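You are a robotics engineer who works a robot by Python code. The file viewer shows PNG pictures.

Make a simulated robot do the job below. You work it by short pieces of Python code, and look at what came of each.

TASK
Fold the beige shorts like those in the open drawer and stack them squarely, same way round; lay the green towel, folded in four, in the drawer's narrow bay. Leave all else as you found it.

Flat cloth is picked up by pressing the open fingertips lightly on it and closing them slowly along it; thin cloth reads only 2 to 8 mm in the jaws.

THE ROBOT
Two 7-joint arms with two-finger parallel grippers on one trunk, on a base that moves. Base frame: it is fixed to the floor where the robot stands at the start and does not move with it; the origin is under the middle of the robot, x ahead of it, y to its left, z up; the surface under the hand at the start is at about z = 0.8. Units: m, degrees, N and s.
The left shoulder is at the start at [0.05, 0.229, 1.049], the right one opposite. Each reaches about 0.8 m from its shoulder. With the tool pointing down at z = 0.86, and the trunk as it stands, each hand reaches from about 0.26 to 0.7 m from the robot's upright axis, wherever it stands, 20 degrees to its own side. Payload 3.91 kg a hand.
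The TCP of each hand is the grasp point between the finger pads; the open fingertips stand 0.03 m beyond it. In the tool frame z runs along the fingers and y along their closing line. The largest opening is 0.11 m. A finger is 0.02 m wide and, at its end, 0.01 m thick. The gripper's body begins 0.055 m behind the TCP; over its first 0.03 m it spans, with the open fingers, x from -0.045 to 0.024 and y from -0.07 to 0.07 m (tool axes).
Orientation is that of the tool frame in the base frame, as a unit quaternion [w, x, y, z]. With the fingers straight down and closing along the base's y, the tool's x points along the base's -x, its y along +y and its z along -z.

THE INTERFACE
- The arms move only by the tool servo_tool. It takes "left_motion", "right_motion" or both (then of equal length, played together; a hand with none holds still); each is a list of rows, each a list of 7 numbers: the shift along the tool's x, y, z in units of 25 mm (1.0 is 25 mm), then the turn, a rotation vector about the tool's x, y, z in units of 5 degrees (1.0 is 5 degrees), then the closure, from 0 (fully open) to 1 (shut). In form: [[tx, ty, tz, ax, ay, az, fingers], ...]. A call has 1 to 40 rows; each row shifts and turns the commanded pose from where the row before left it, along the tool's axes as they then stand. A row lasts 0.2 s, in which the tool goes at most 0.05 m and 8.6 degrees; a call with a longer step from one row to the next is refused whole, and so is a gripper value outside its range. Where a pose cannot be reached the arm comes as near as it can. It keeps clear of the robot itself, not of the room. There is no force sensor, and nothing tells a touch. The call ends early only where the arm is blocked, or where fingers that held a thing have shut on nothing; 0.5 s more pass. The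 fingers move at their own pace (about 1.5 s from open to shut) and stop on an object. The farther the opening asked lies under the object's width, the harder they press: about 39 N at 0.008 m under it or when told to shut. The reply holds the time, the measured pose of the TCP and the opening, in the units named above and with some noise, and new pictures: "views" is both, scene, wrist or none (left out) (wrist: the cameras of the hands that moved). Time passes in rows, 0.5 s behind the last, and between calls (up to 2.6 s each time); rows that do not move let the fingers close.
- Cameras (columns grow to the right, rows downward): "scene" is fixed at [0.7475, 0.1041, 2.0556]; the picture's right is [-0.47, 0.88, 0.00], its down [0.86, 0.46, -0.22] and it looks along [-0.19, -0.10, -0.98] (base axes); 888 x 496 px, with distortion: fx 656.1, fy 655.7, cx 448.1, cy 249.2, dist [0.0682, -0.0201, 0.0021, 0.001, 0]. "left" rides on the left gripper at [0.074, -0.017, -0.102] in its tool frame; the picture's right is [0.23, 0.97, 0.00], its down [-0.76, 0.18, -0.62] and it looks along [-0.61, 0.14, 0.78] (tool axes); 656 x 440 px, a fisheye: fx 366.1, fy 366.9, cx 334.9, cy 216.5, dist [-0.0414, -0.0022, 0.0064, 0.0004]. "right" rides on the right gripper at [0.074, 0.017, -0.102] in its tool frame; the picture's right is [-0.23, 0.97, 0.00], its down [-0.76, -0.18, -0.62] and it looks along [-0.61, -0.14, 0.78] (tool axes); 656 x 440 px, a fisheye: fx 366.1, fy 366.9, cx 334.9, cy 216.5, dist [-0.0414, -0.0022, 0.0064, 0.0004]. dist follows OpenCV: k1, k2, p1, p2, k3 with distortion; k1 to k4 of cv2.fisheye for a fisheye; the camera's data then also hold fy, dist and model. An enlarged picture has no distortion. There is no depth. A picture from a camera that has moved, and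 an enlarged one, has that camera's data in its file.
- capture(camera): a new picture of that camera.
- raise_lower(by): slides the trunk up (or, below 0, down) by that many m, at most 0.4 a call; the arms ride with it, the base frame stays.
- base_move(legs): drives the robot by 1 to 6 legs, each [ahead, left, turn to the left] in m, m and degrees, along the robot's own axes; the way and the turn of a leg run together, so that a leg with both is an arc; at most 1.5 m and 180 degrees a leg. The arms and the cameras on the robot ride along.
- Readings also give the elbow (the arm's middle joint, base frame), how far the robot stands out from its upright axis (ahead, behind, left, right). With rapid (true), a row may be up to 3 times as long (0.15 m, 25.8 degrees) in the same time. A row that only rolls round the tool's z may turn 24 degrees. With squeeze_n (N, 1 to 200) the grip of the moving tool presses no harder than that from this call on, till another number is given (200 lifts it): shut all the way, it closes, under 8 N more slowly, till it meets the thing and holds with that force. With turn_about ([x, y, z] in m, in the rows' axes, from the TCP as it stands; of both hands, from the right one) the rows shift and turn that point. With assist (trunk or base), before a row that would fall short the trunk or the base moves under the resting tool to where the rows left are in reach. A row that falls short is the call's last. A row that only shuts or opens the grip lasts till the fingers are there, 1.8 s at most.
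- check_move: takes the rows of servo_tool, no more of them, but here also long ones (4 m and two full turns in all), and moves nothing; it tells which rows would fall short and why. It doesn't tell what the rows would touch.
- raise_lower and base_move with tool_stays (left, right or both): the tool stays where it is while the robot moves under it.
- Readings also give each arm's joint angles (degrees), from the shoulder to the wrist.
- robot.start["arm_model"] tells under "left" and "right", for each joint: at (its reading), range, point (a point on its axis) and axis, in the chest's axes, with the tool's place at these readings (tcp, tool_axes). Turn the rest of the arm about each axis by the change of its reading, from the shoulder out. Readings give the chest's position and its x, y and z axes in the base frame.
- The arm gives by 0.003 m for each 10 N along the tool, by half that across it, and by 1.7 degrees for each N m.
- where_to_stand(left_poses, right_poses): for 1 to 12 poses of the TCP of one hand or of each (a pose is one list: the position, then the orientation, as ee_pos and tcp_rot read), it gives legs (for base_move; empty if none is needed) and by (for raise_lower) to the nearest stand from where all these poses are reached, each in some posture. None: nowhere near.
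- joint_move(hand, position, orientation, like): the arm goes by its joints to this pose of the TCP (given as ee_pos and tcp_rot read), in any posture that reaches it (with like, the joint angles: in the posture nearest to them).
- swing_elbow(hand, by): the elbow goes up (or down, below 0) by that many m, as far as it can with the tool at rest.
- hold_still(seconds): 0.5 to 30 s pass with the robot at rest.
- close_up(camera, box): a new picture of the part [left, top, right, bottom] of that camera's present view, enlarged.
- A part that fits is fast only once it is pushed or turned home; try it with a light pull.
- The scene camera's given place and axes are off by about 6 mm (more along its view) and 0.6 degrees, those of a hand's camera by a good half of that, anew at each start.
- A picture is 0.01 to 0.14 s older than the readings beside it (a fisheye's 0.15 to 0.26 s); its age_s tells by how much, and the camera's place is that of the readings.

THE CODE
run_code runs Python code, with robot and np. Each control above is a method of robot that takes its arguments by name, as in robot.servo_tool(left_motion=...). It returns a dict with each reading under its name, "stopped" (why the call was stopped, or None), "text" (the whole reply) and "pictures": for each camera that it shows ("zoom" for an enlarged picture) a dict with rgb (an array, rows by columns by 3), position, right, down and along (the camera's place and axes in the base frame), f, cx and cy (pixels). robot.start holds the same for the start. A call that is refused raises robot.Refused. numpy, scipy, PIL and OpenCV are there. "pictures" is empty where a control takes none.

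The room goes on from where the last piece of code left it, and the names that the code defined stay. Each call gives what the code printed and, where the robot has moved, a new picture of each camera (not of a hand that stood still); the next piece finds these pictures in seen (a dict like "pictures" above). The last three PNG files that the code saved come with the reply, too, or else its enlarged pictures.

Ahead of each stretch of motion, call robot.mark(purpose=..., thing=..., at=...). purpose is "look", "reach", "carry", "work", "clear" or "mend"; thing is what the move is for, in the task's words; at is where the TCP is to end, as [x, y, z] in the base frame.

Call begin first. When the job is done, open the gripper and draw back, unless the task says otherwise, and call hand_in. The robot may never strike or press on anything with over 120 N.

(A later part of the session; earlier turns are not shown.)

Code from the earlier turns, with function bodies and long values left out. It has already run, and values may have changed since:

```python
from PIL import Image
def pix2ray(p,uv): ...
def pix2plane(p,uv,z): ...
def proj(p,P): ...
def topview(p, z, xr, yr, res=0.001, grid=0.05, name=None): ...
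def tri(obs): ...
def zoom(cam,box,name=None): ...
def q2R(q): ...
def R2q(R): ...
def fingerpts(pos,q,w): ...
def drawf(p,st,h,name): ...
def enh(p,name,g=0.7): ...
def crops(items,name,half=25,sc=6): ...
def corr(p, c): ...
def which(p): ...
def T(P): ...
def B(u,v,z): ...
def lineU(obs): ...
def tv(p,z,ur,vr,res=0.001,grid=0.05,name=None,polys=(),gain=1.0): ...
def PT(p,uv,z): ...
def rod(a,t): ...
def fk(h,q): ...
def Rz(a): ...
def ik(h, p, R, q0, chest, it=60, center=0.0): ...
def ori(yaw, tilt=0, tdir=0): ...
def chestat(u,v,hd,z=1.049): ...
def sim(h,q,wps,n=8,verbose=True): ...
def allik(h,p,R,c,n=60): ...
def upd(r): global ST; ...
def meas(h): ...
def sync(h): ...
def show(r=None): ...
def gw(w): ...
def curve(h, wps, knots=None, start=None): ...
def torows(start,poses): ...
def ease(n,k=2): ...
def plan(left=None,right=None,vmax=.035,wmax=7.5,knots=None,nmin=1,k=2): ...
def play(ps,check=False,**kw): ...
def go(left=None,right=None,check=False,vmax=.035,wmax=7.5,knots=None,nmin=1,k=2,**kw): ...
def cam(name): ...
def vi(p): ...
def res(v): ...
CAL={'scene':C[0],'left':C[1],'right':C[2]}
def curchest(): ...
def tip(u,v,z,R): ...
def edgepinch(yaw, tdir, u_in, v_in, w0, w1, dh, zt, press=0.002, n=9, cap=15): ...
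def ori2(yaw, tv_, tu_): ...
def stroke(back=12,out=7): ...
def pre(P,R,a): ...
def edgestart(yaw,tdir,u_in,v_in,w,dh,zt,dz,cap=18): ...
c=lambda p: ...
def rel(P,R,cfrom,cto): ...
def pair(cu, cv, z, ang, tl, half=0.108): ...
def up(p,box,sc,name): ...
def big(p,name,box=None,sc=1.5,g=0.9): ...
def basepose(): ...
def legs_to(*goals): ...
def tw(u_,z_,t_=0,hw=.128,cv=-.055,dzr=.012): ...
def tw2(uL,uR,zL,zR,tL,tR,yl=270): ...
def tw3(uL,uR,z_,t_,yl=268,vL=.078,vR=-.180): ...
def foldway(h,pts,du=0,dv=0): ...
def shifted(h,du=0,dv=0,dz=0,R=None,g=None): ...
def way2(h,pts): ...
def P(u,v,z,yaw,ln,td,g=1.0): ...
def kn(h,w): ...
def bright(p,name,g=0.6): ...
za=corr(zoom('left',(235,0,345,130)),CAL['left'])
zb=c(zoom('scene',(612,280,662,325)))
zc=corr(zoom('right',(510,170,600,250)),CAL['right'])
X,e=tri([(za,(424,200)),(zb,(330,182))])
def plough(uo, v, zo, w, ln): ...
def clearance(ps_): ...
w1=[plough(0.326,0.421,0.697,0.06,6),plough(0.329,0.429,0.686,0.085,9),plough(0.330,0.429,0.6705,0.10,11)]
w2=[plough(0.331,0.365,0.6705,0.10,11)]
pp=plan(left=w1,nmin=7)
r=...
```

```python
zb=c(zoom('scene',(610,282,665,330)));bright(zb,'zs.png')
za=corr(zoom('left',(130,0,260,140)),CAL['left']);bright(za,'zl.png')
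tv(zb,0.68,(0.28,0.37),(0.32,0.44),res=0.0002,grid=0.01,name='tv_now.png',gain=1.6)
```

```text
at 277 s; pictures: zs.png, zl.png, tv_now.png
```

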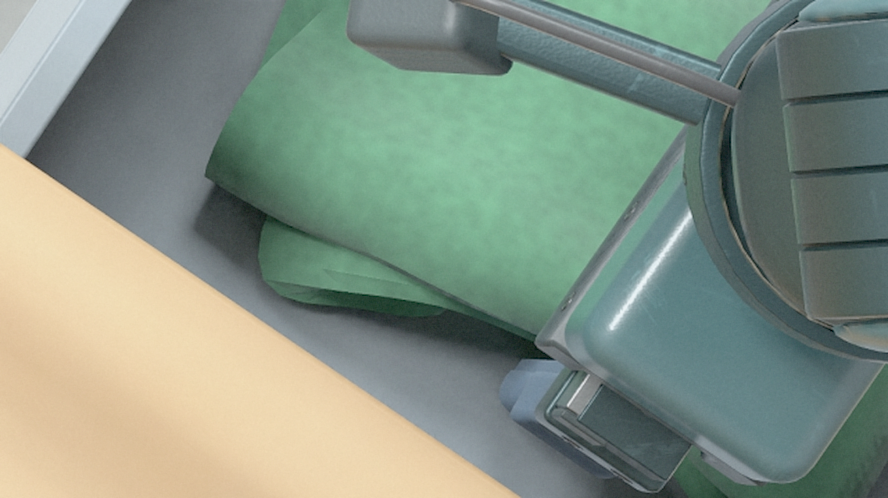

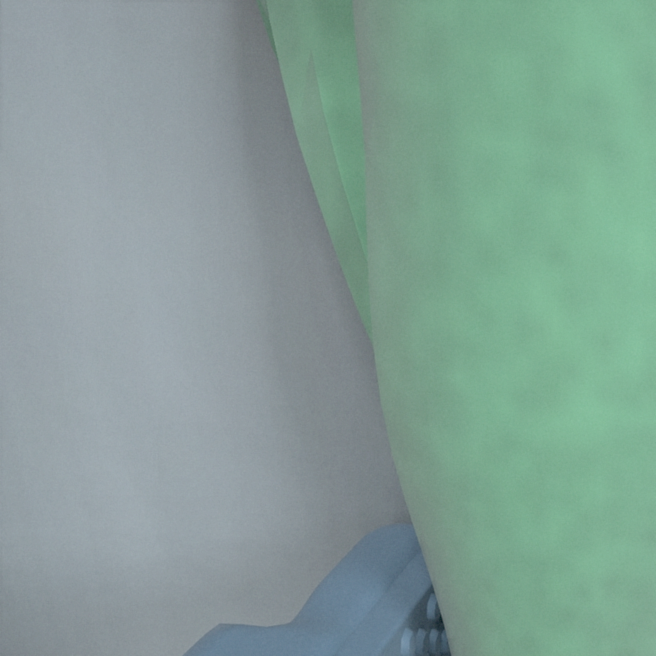

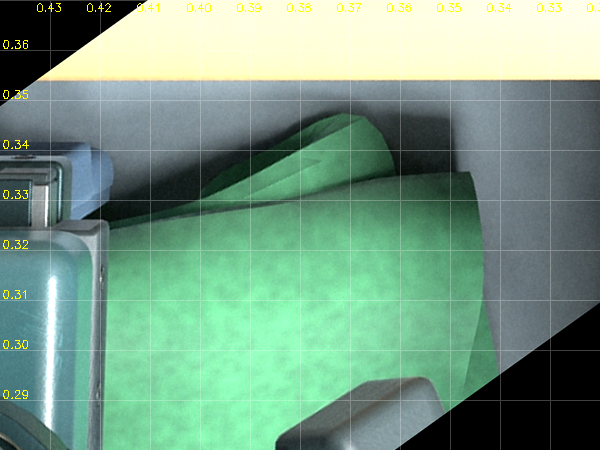

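```python
w2=[plough(0.322,0.417,0.670,0.10,11),plough(0.322,0.395,0.670,0.10,11),plough(0.326,0.372,0.670,0.10,11)]
robot.mark(purpose='mend',thing='green towel, curled corner',at=[float(x) for x in w2[-1][0]])
r=go(left=w2,vmax=0.009,knots=kn('left',w2));show()
zb=c(zoom('scene',(595,255,705,345)));bright(zb,'zs.png')
za=corr(zoom('left',(100,0,360,240)),CAL['left']);bright(za,'zl.png')
```

```text
t 279.2 stopped None base [-0.163, 0.3686, -7.4] chest z 1.0645 out [0.58, 0.3, 0.32, 0.56]
  left [0.2826 0.3733 0.7117] err mm [-0.1  1.3  0.8] deg 0.4 w 0.0994 [77.5, 7.9, -102.5, 61.5, -85.4, 78.2, -36.5] elb [0.14 0.6  0.99]
  right [0.1088 0.1155 0.95  ] err mm [-0.2  0.2  0.1] deg 0.0 w 0.0342 [110.9, 64.4, -95.8, 133.1, 105.5, -93.4, 68.6] elb [-0.02 -0.16  1.12]
at 279 s; pictures: scene, left, zs.png, zl.png
```

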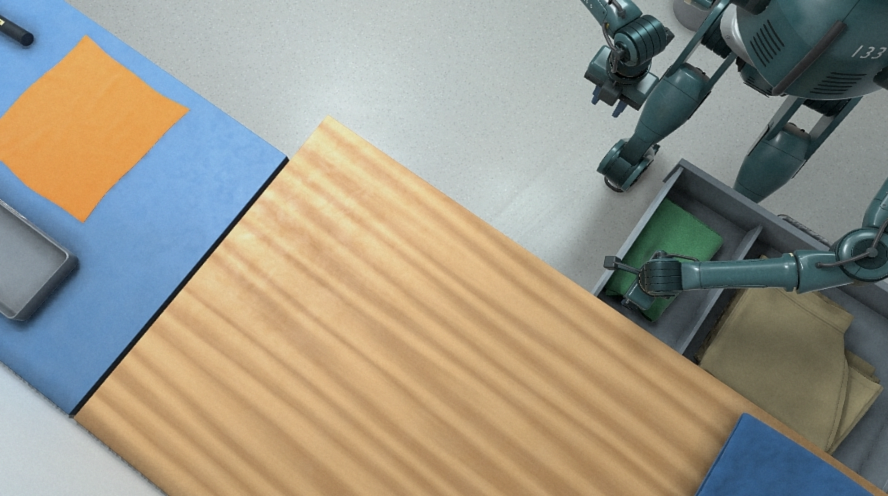

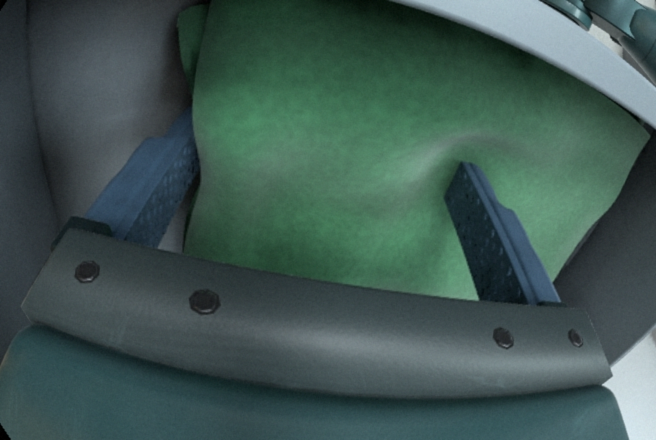

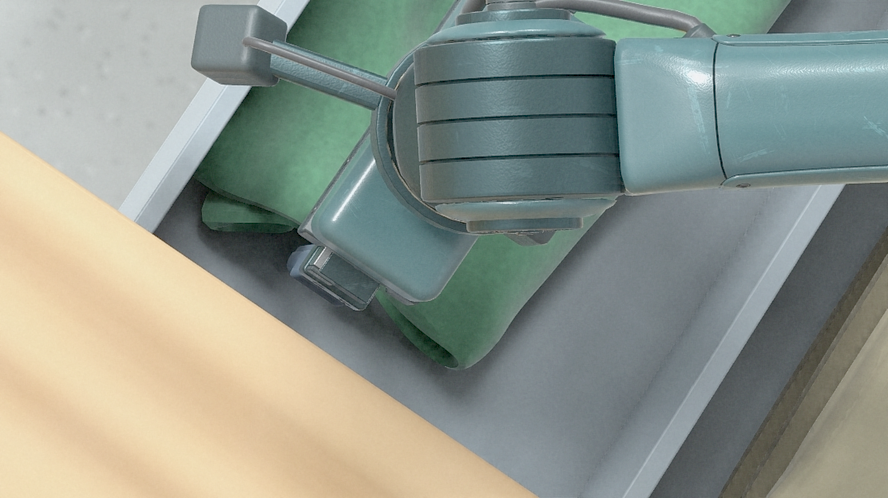

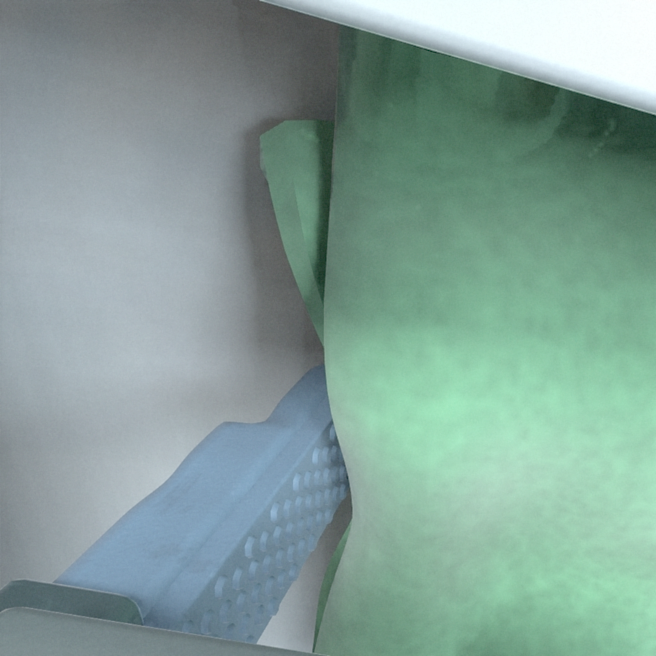

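```python
zb=c(zoom('scene',(585,170,765,350)));bright(zb,'zs.png',0.7)
tv(zb,0.682,(0.03,0.38),(0.27,0.56),res=0.0005,grid=0.05,name='tv_now.png',gain=1.5)
zc=corr(zoom('right',(490,30,656,260)),CAL['right']);bright(zc,'zr.png',0.8)
```

```text
at 279 s; pictures: zs.png, tv_now.png, zr.png
```

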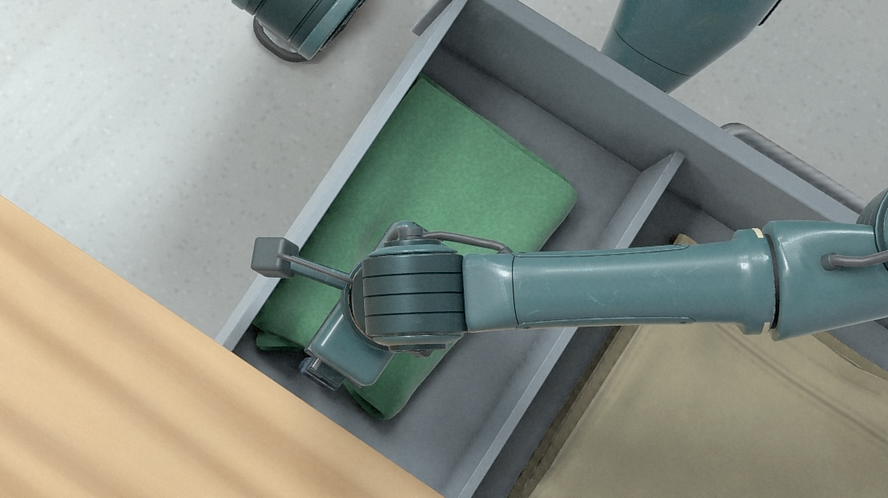

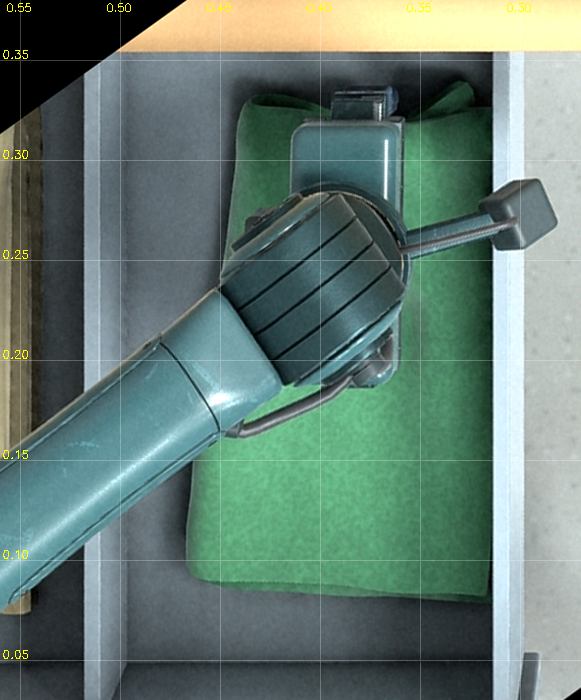

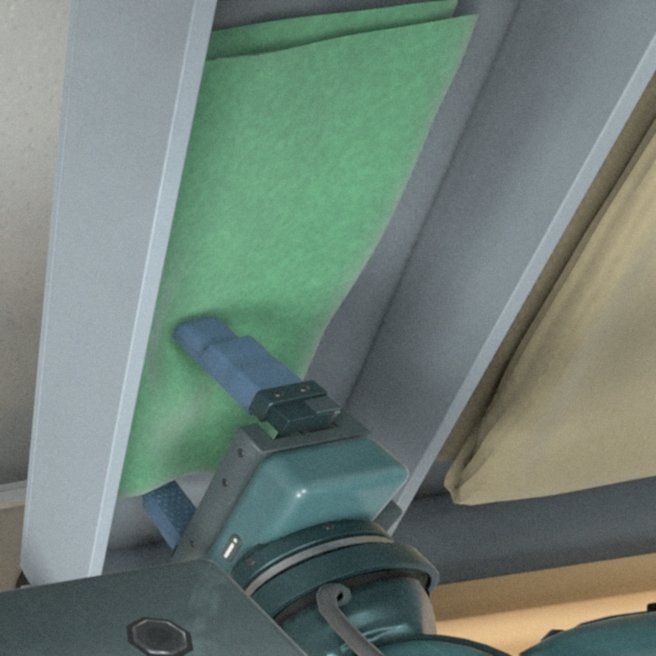

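```python
w3=[plough(0.326,0.432,0.670,0.10,11)]
robot.mark(purpose='mend',thing='green towel, back to the middle of the bay',at=[float(x) for x in w3[-1][0]])
r=go(left=w3,vmax=0.011);show()
zb=c(zoom('scene',(585,170,765,350)));bright(zb,'zs.png',0.7)
tv(zb,0.682,(0.03,0.38),(0.27,0.56),res=0.0005,grid=0.05,name='tv_now.png',gain=1.5)
zc=corr(zoom('right',(490,30,656,260)),CAL['right']);bright(zc,'zr.png',0.8)
```

```text
t 281.1 stopped None base [-0.163, 0.3686, -7.4] chest z 1.0647 out [0.58, 0.3, 0.37, 0.56]
  left [0.2822 0.4322 0.7117] err mm [-0.5  0.2  0.8] deg 0.4 w 0.0994 [78.9, 17.6, -104.0, 69.0, -84.9, 76.5, -39.4] elb [0.13 0.65 1.  ]
  right [0.1089 0.1152 0.9499] err mm [-0.2 -0.1  0. ] deg 0.0 w 0.0342 [110.9, 64.4, -95.8, 133.1, 105.5, -93.4, 68.5] elb [-0.02 -0.16  1.12]
at 281 s; pictures: scene, left, zs.png, tv_now.png, zr.png
```

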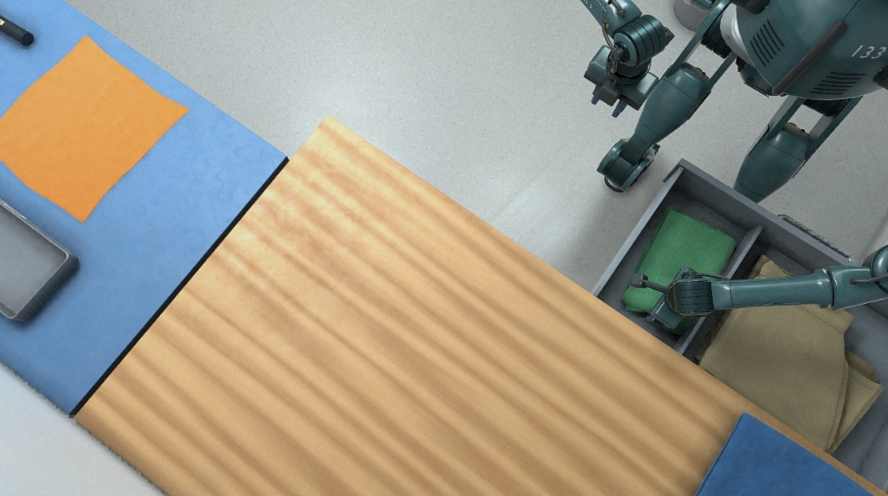

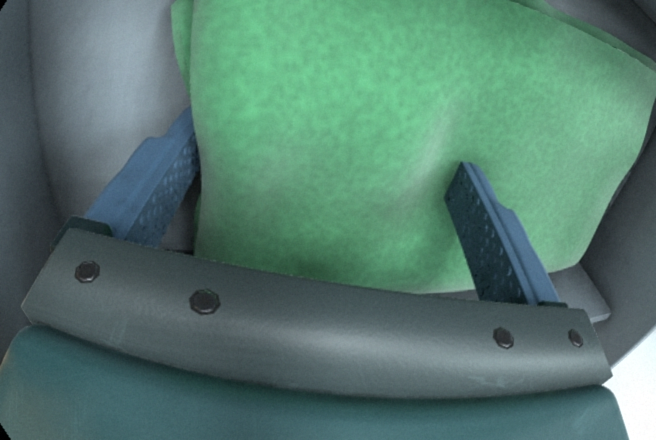

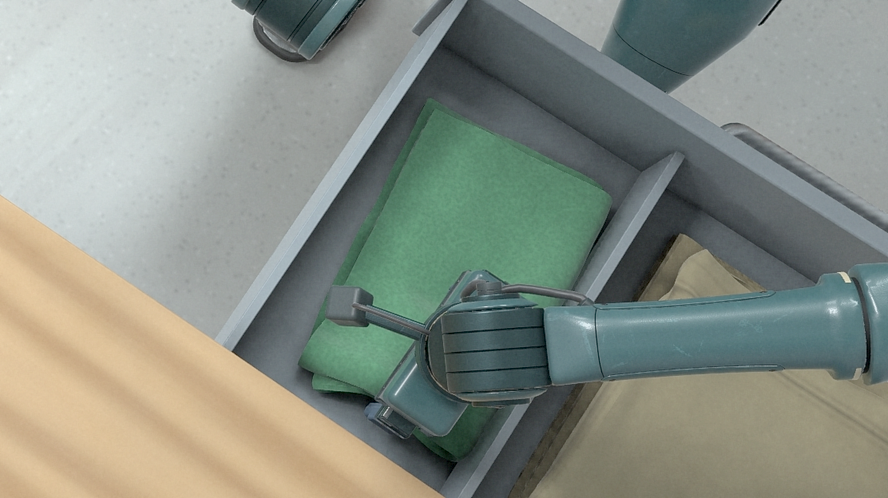

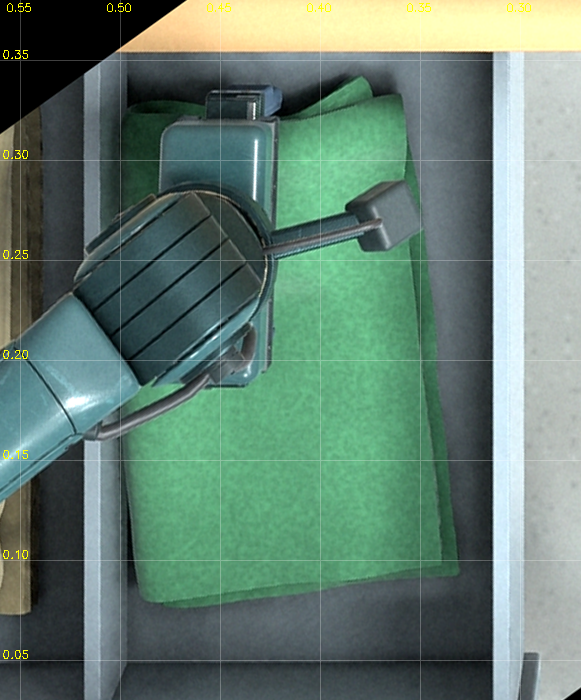

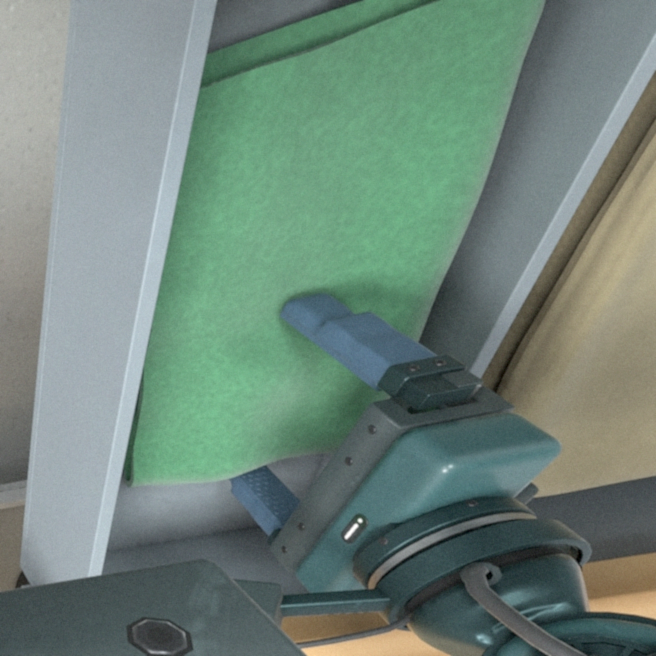

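```python
wr=[P(0.125,0.24,0.885,0,0,0,gw(0.05)),P(0.145,0.375,0.82,0,0,0,gw(0.066)),P(0.15,0.412,0.745,0,0,0,gw(0.07)),P(0.15,0.413,0.688,0,0,0,gw(0.07))]
wl=[plough(0.325,0.432,0.670,0.11,17)]
pp=plan(left=wl,right=wr,k=3,vmax=0.035)
print(clearance(pp['left']))
for p,R,g in pp['right']: print(np.round(T(p+0.03*R[:,2]),3),end=' ')
r=play(pp,check=True)
if 'every row' in r['text'] and clearance(pp['left'])>0.009:
    robot.mark(purpose='mend',thing='green towel, steady it',at=[float(x) for x in wr[-1][0]])
    r=play(pp);show()
    zb=c(zoom('scene',(600,270,700,350)));bright(zb,'zs.png')
```

```text
0.014032682617439673
[0.11  0.123 0.918] [0.112 0.139 0.915] [0.115 0.163 0.909] [0.119 0.194 0.9  ] [0.123 0.224 0.89 ] [0.127 0.255 0.88 ] [0.132 0.287 0.868] [0.137 0.319 0.856] [0.141 0.348 0.841] [0.145 0.372 0.823] [0.147 0.391 0.8  ] [0.149 0.407 0.769] [0.15  0.412 0.737] [0.15  0.413 0.713] [0.15  0.413 0.696] [0.15  0.413 0.688] 16 rows: every row is in reach
t 284.7 stopped None base [-0.163, 0.3686, -7.4] chest z 1.0613 out [0.6, 0.3, 0.36, 0.3]
  left [0.2807 0.4325 0.7183] err mm [-0.4  0.5  0.6] deg 0.5 w 0.1085 [78.7, 15.4, -102.7, 63.5, -80.3, 82.3, -43.1] elb [0.14 0.64 1.  ]
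  right [0.1498 0.4137 0.7199] err mm [-0.2  0.7  1.9] deg 0.2 w 0.0692 [83.7, -0.1, -111.3, 90.8, 83.1, -68.8, 93.4] elb [0.15 0.13 1.02]
at 285 s; pictures: scene, right, left, zs.png
```

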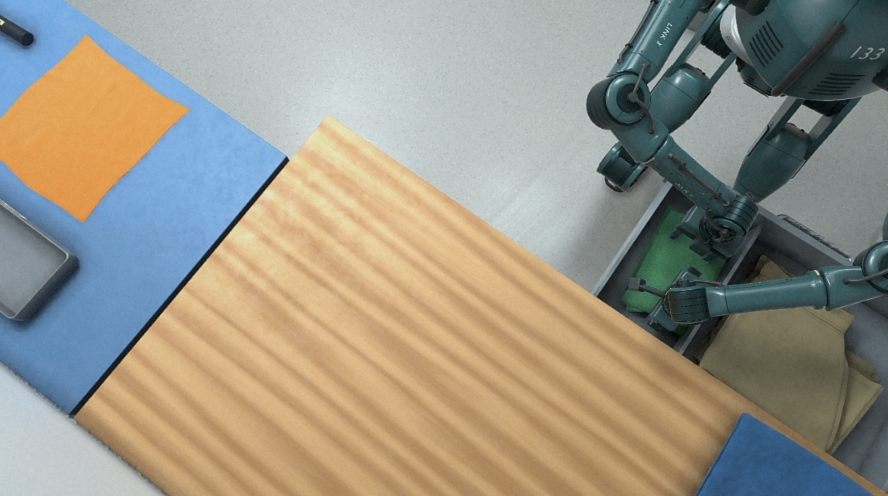

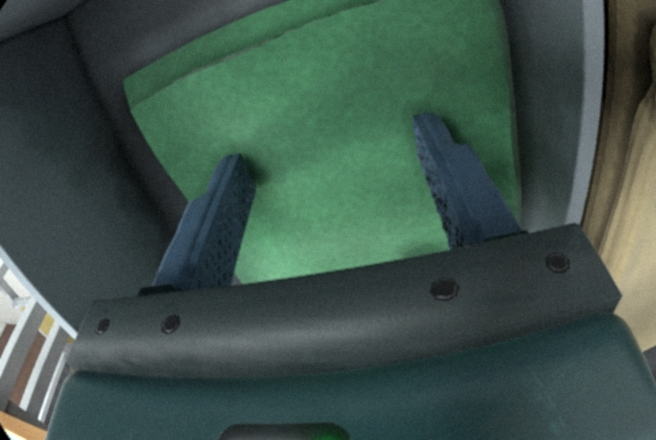

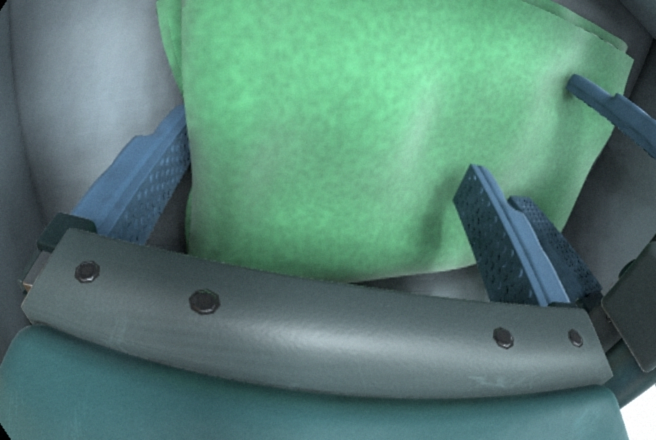

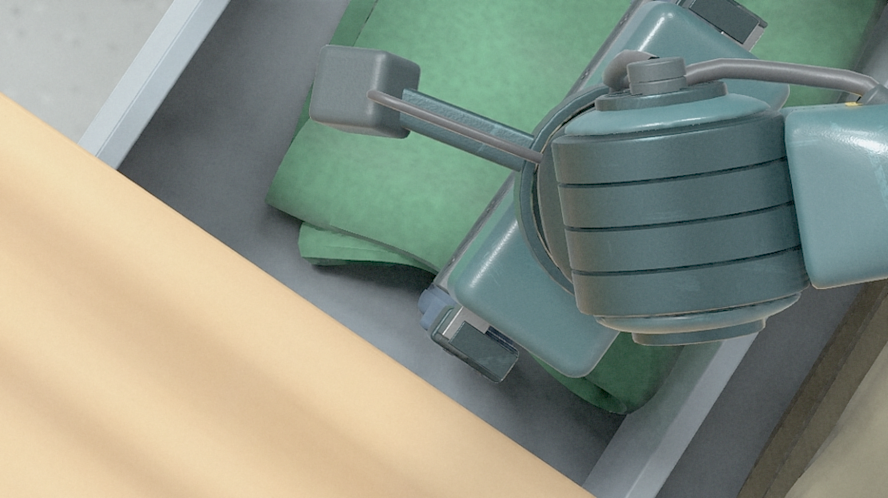

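```python
w2=[plough(0.319,0.42,0.6695,0.11,17),plough(0.318,0.40,0.6695,0.11,17),plough(0.320,0.385,0.6695,0.11,17)]
robot.mark(purpose='mend',thing='green towel, curled corner',at=[float(x) for x in w2[-1][0]])
r=go(left=w2,vmax=0.008,knots=kn('left',w2));show()
zb=c(zoom('scene',(600,270,700,350)));bright(zb,'zs.png')
za=corr(zoom('left',(90,0,330,220)),CAL['left']);bright(za,'zl.png',0.8)
```

```text
t 286.8 stopped None base [-0.163, 0.3686, -7.4] chest z 1.0613 out [0.6, 0.3, 0.32, 0.3]
  left [0.2762 0.3862 0.7179] err mm [0.  1.2 0.7] deg 0.7 w 0.1083 [78.1, 8.7, -102.3, 59.6, -80.3, 82.5, -39.9] elb [0.14 0.6  0.99]
  right [0.1497 0.4137 0.7199] err mm [-0.3  0.7  1.9] deg 0.2 w 0.069 [83.7, -0.1, -111.3, 90.8, 83.0, -68.7, 93.4] elb [0.15 0.13 1.02]
at 287 s; pictures: scene, left, zs.png, zl.png
```

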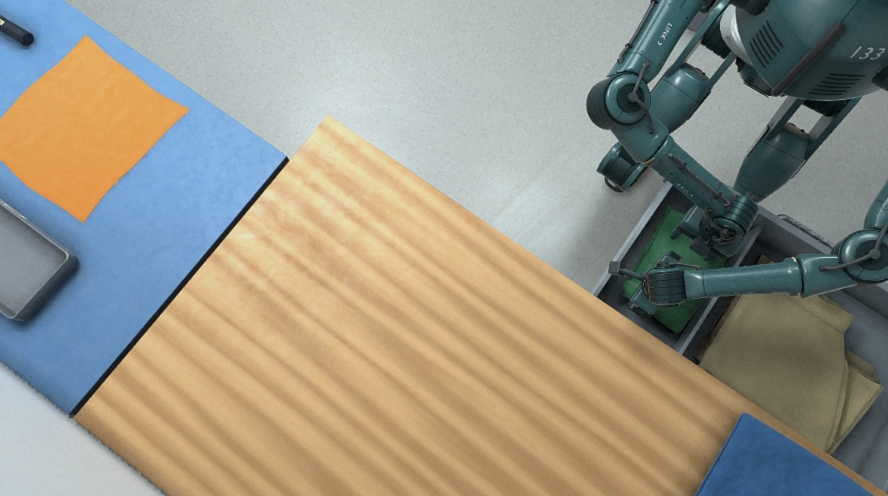

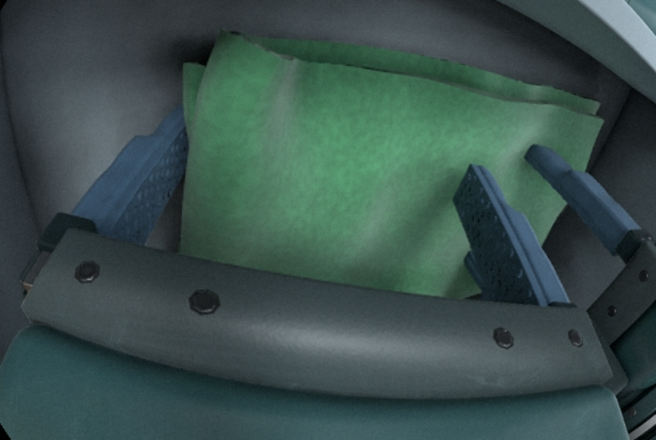

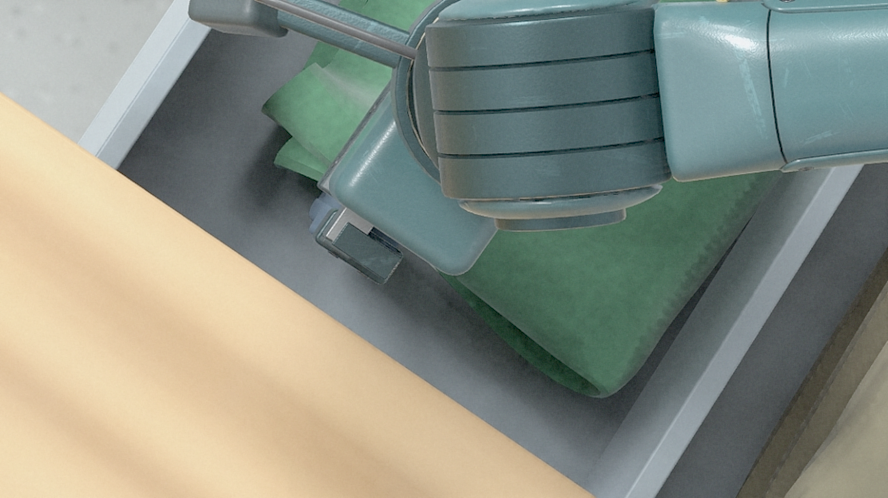

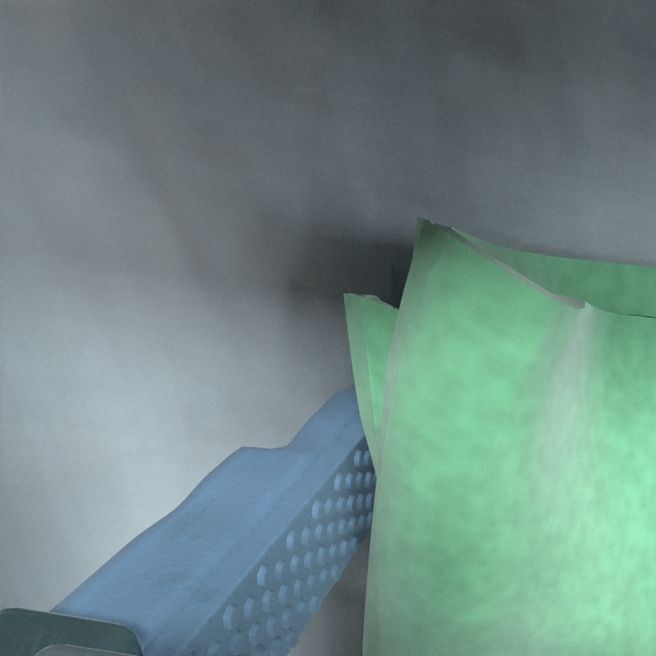

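```python
za=corr(zoom('left',(165,10,275,120)),CAL['left']);bright(za,'zl.png',0.65)
zb=c(zoom('scene',(612,270,657,315)));bright(zb,'zs.png')
za2=corr(zoom('left',(200,0,620,200)),CAL['left']);bright(za2,'zl2.png',0.65)
```

```text
at 287 s; pictures: zl.png, zs.png, zl2.png
```

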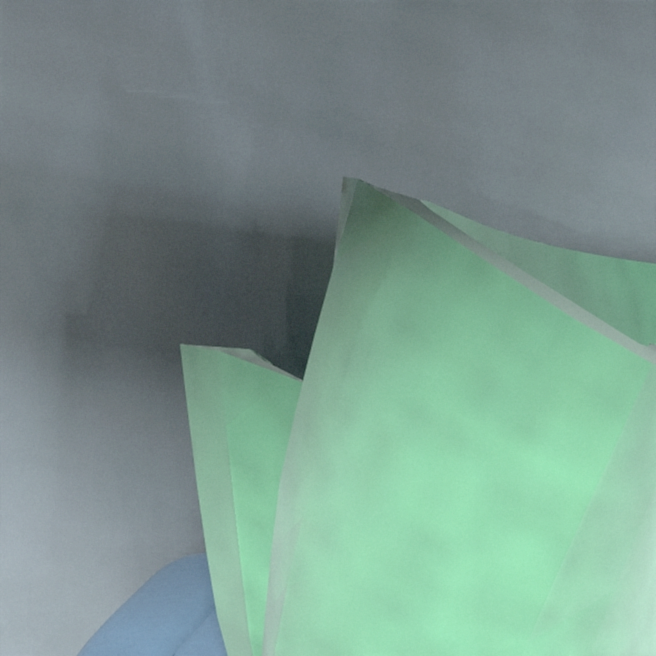

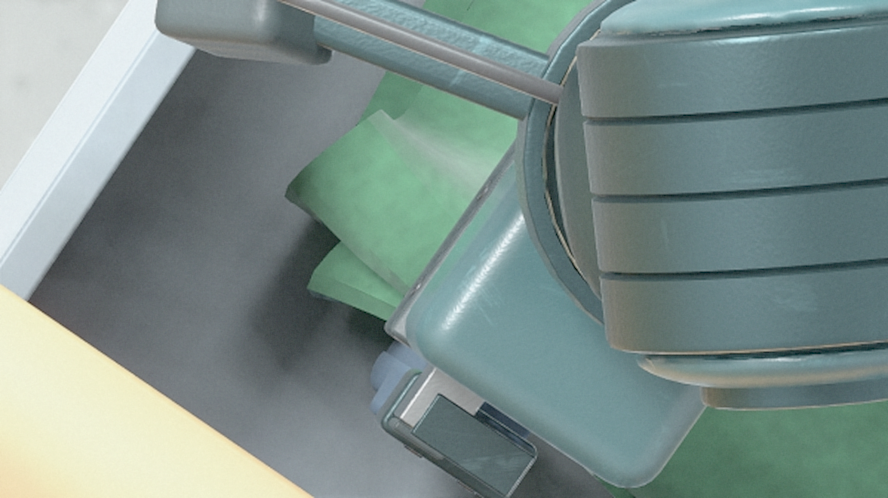

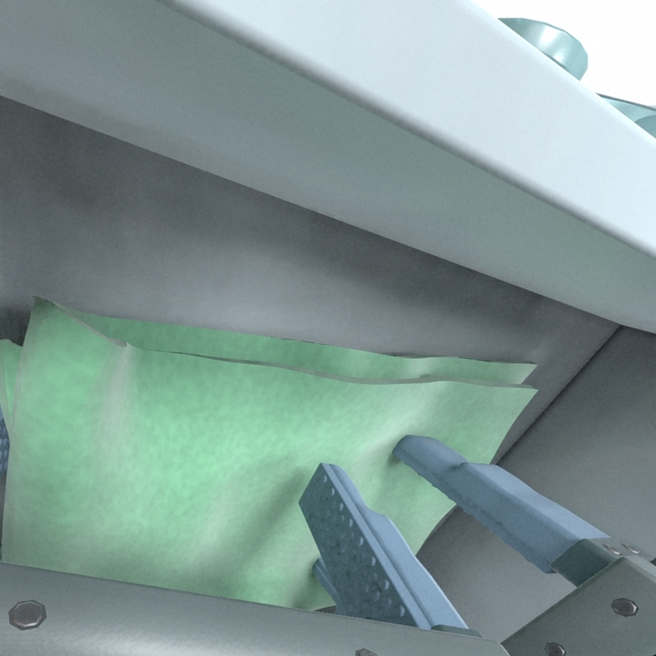

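```python
w2=[plough(0.325,0.374,0.671,0.11,16),plough(0.335,0.367,0.683,0.11,11),plough(0.334,0.367,0.715,0.11,8)]
pp=plan(left=w2,vmax=0.01,knots=kn('left',w2));print(clearance(pp['left']),len(pp['left']))
if clearance(pp['left'])>0.009:
    robot.mark(purpose='clear',thing='green towel',at=[float(x) for x in w2[-1][0]])
    r=play(pp);show()
    zb=c(zoom('scene',(600,270,700,350)));bright(zb,'zs.png')
    za=corr(zoom('left',(130,10,370,230)),CAL['left']);bright(za,'zl.png',0.75)
```

```text
0.014951906642884927 8
t 289.0 stopped None base [-0.163, 0.3686, -7.4] chest z 1.0612 out [0.57, 0.3, 0.33, 0.3]
  left [0.2829 0.3674 0.7543] err mm [-0.8  0.4  0.5] deg 0.1 w 0.1085 [83.1, 9.9, -102.2, 68.5, -84.5, 79.4, -32.1] elb [0.15 0.61 1.02]
  right [0.1498 0.4137 0.7198] err mm [-0.2  0.7  1.8] deg 0.3 w 0.069 [83.7, -0.1, -111.3, 90.8, 83.0, -68.7, 93.4] elb [0.15 0.13 1.02]
at 289 s; pictures: scene, left, zs.png, zl.png
```

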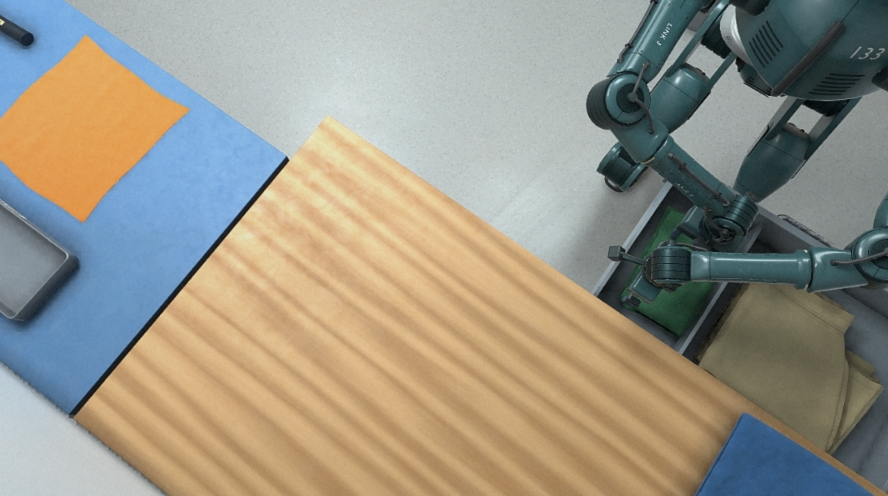

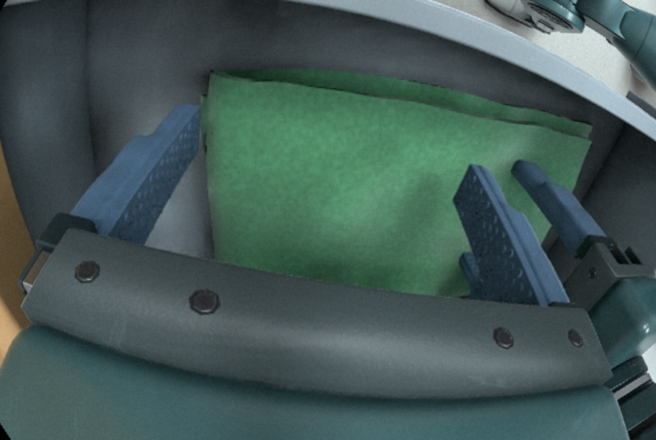

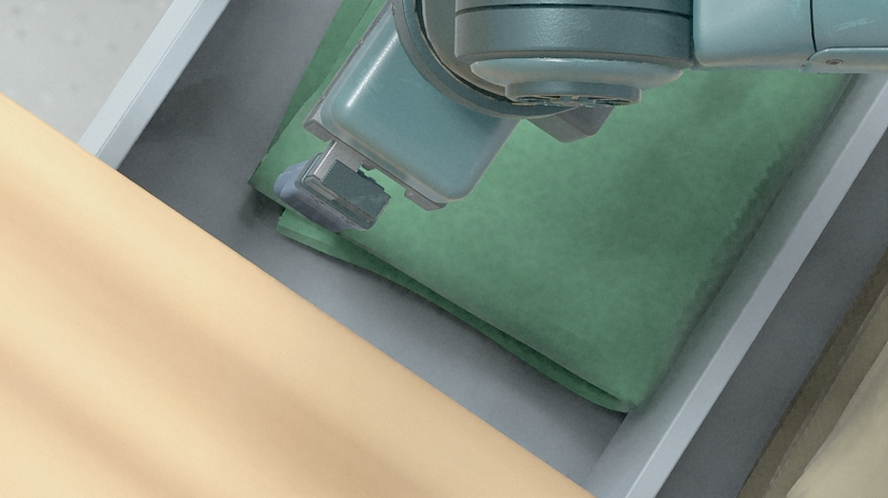

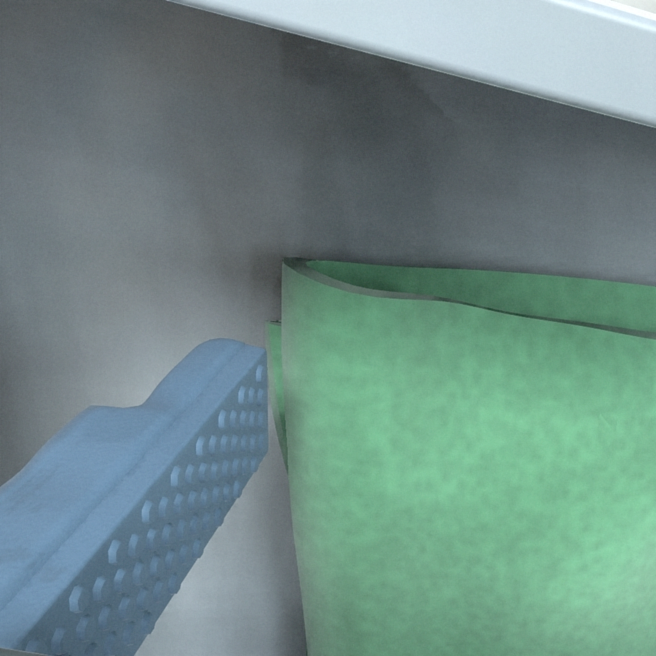

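```python
wl=[P(0.268,0.385,0.79,90,5,180,0.0),P(0.24,0.43,0.88,90,1,180,0.0),P(0.195,0.475,0.96,90,0,180,0.0)]
wr=[P(0.15,0.408,0.76,0,0,0,gw(0.072)),P(0.14,0.33,0.865,0,0,0,gw(0.09)),P(0.125,0.18,0.94,0,0,0,0.0)]
pp=plan(left=wl,right=wr,k=3,vmax=0.033,knots=[0,0.25,0.6,1])
print(clearance(pp['left']))
for (p,R,g),(p2,R2,g2) in zip(pp['left'],pp['right']): print(np.round(T(p+0.03*R[:,2]),3),np.round(T(p2+0.03*R2[:,2]),3))
r=play(pp,check=True)
if 'every row' in r['text'] and clearance(pp['left'])>0.009:
    robot.mark(purpose='clear',thing='green towel and drawer',at=[float(x) for x in wl[-1][0]])
    r=play(pp);show()
    zb=c(zoom('scene',(580,150,888,496)));bright(zb,'zs.png',0.8)
    ps=cam('scene')
    tv(ps,0.69,(0.0,0.40),(0.27,0.98),res=0.0008,name='tv_now.png',gain=1.3)
```

```text
0.027419119331739787
[0.279 0.368 0.729] [0.15  0.413 0.693]
[0.278 0.37  0.738] [0.15  0.413 0.703]
[0.275 0.373 0.752] [0.15  0.412 0.719]
[0.272 0.379 0.771] [0.15  0.41  0.739]
[0.268 0.385 0.79 ] [0.15  0.408 0.76 ]
[0.263 0.393 0.809] [0.149 0.401 0.782]
[0.258 0.402 0.828] [0.147 0.387 0.805]
[0.252 0.412 0.847] [0.145 0.369 0.828]
[0.246 0.422 0.865] [0.142 0.348 0.849]
[0.239 0.431 0.882] [0.14  0.328 0.867]
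[0.232 0.439 0.897] [0.137 0.306 0.883]
[0.225 0.448 0.913] [0.135 0.282 0.898]
[0.217 0.456 0.927] [0.132 0.256 0.912]
[0.208 0.464 0.941] [0.129 0.227 0.924]
[0.202 0.469 0.951] [0.127 0.204 0.933]
[0.197 0.473 0.957] [0.126 0.188 0.938]
[0.195 0.475 0.96 ] [0.125 0.18  0.94 ]
17 rows: every row is in reach
t 292.8 stopped None base [-0.163, 0.3686, -7.4] chest z 1.0636 out [0.48, 0.3, 0.46, 0.51]
  left [0.195  0.4757 0.9906] err mm [-0.   0.7  0.6] deg 0.4 w 0.1085 [109.1, 38.7, -91.2, 108.8, -72.1, 95.5, -19.0] elb [0.08 0.75 1.15]
  right [0.1246 0.1797 0.9701] err mm [-0.4 -0.3  0.1] deg 0.1 w 0.11 [110.8, 49.7, -92.3, 127.1, 108.9, -92.6, 77.5] elb [ 0.04 -0.11  1.14]
at 293 s; pictures: scene, right, left, zs.png, tv_now.png
```

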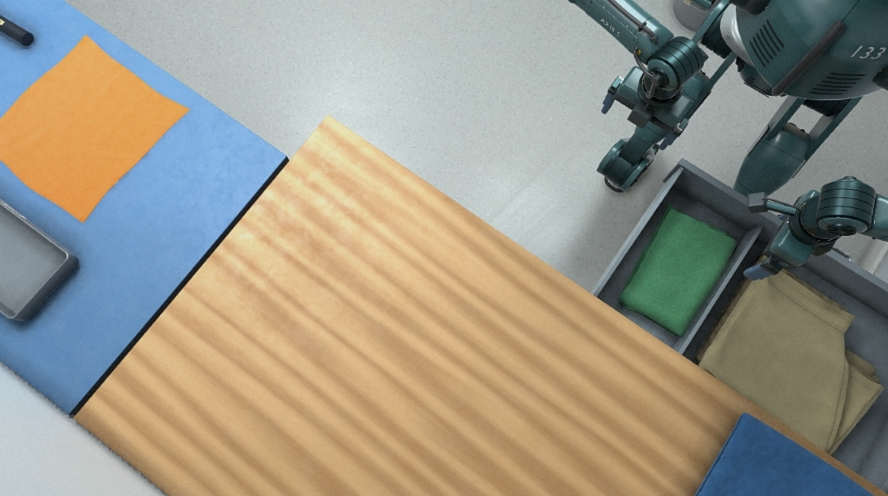

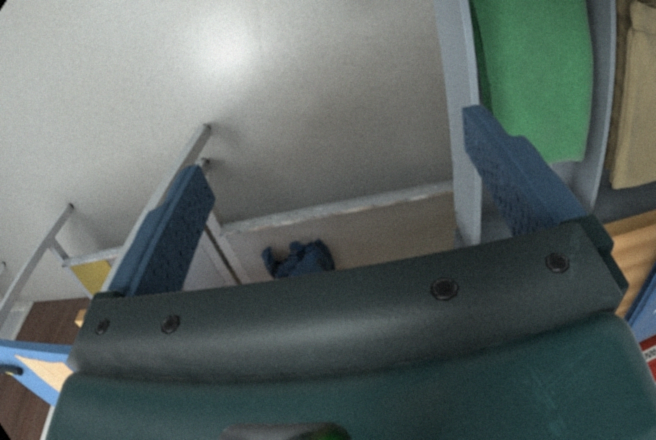

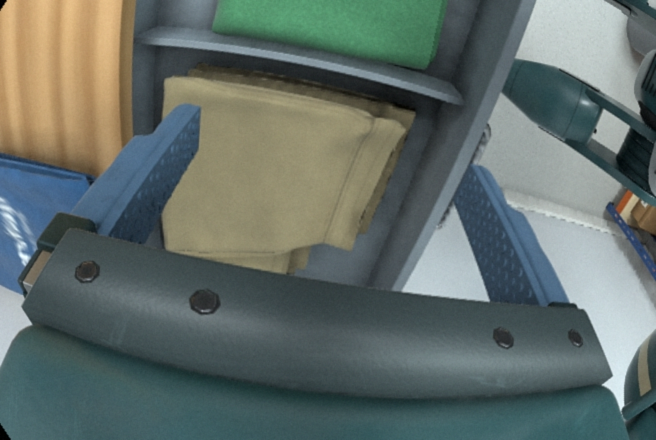

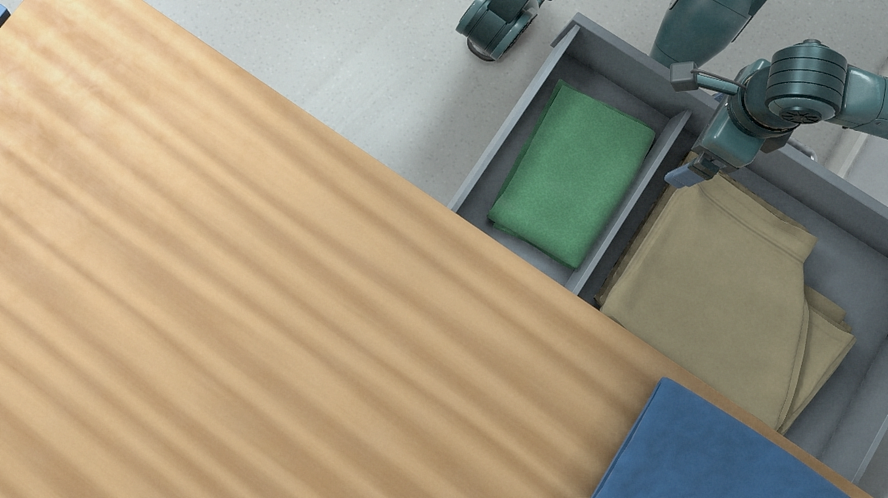

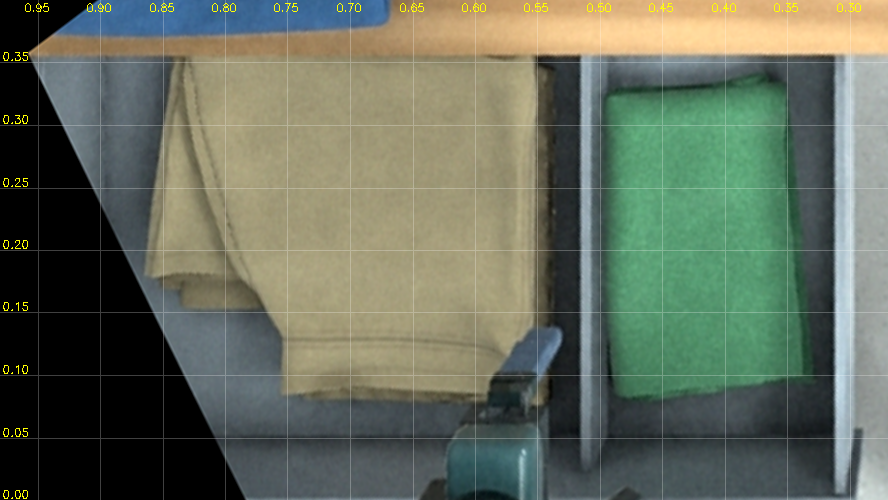

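```python
zb=c(zoom('scene',(600,190,760,350)));bright(zb,'zs.png',0.8)
za=corr(zoom('left',(130,0,470,290)),CAL['left']);bright(za,'zl.png',0.9)
s0=robot.start['pictures']['scene']['rgb'];s1=robot.capture(camera='scene')['pictures']['scene']['rgb']
Image.fromarray(np.vstack([s0,s1])).save('cmp.png')
```

```text
at 293 s; pictures: zs.png, zl.png, cmp.png
```

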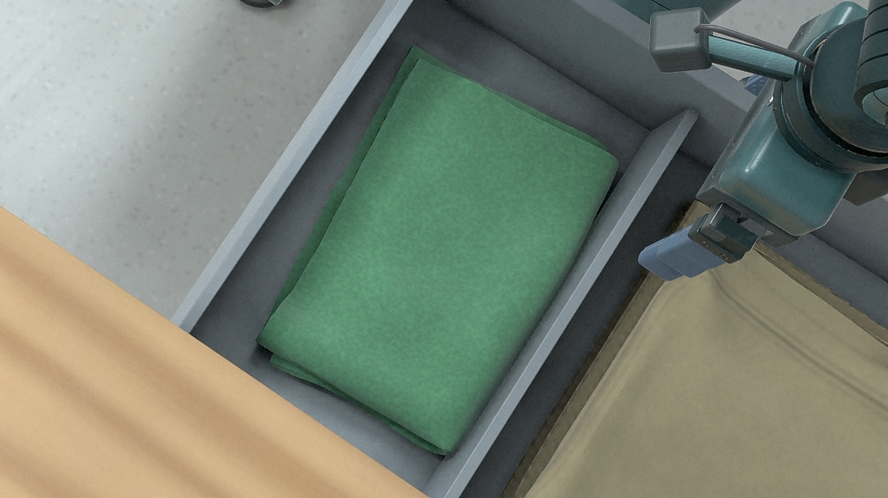

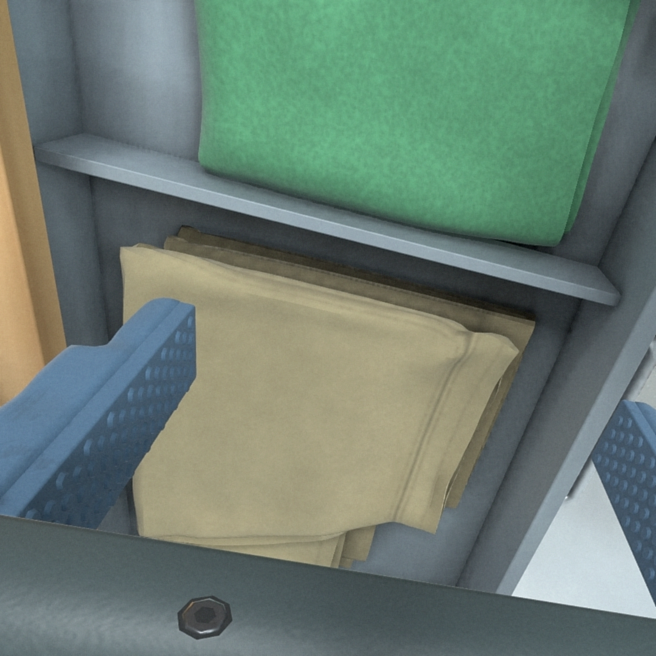

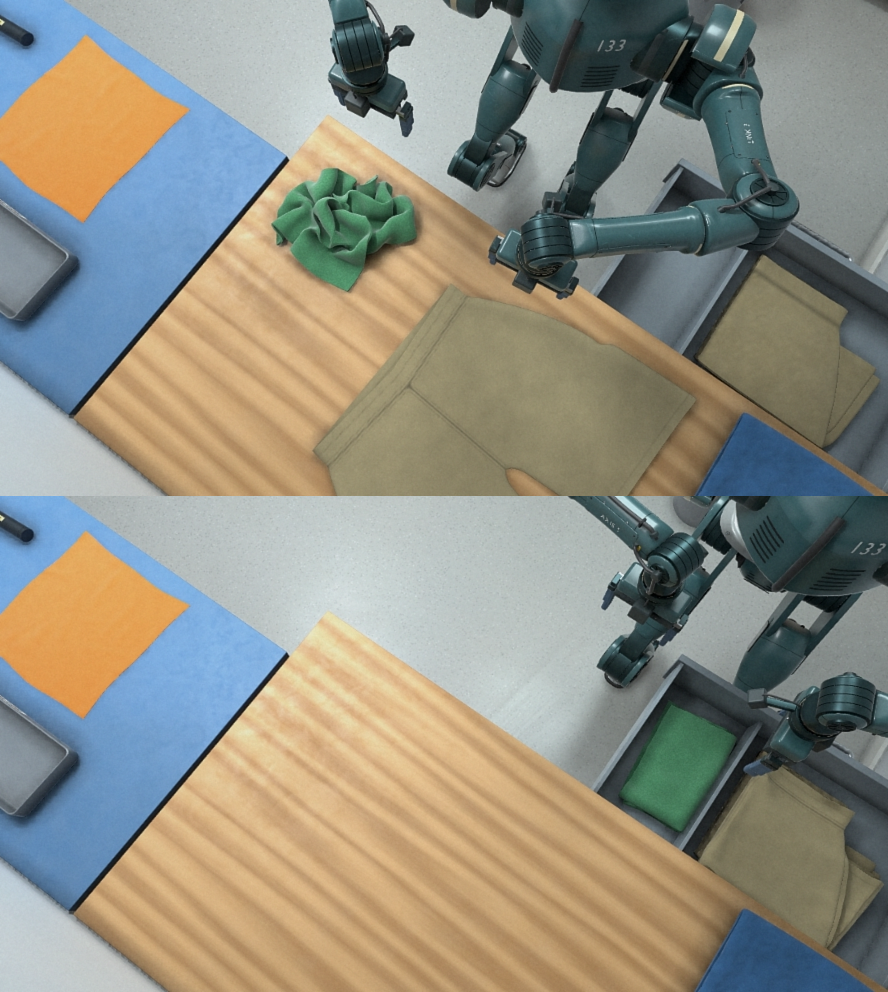

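Request:
hand_in()

```text
Handed in.
```

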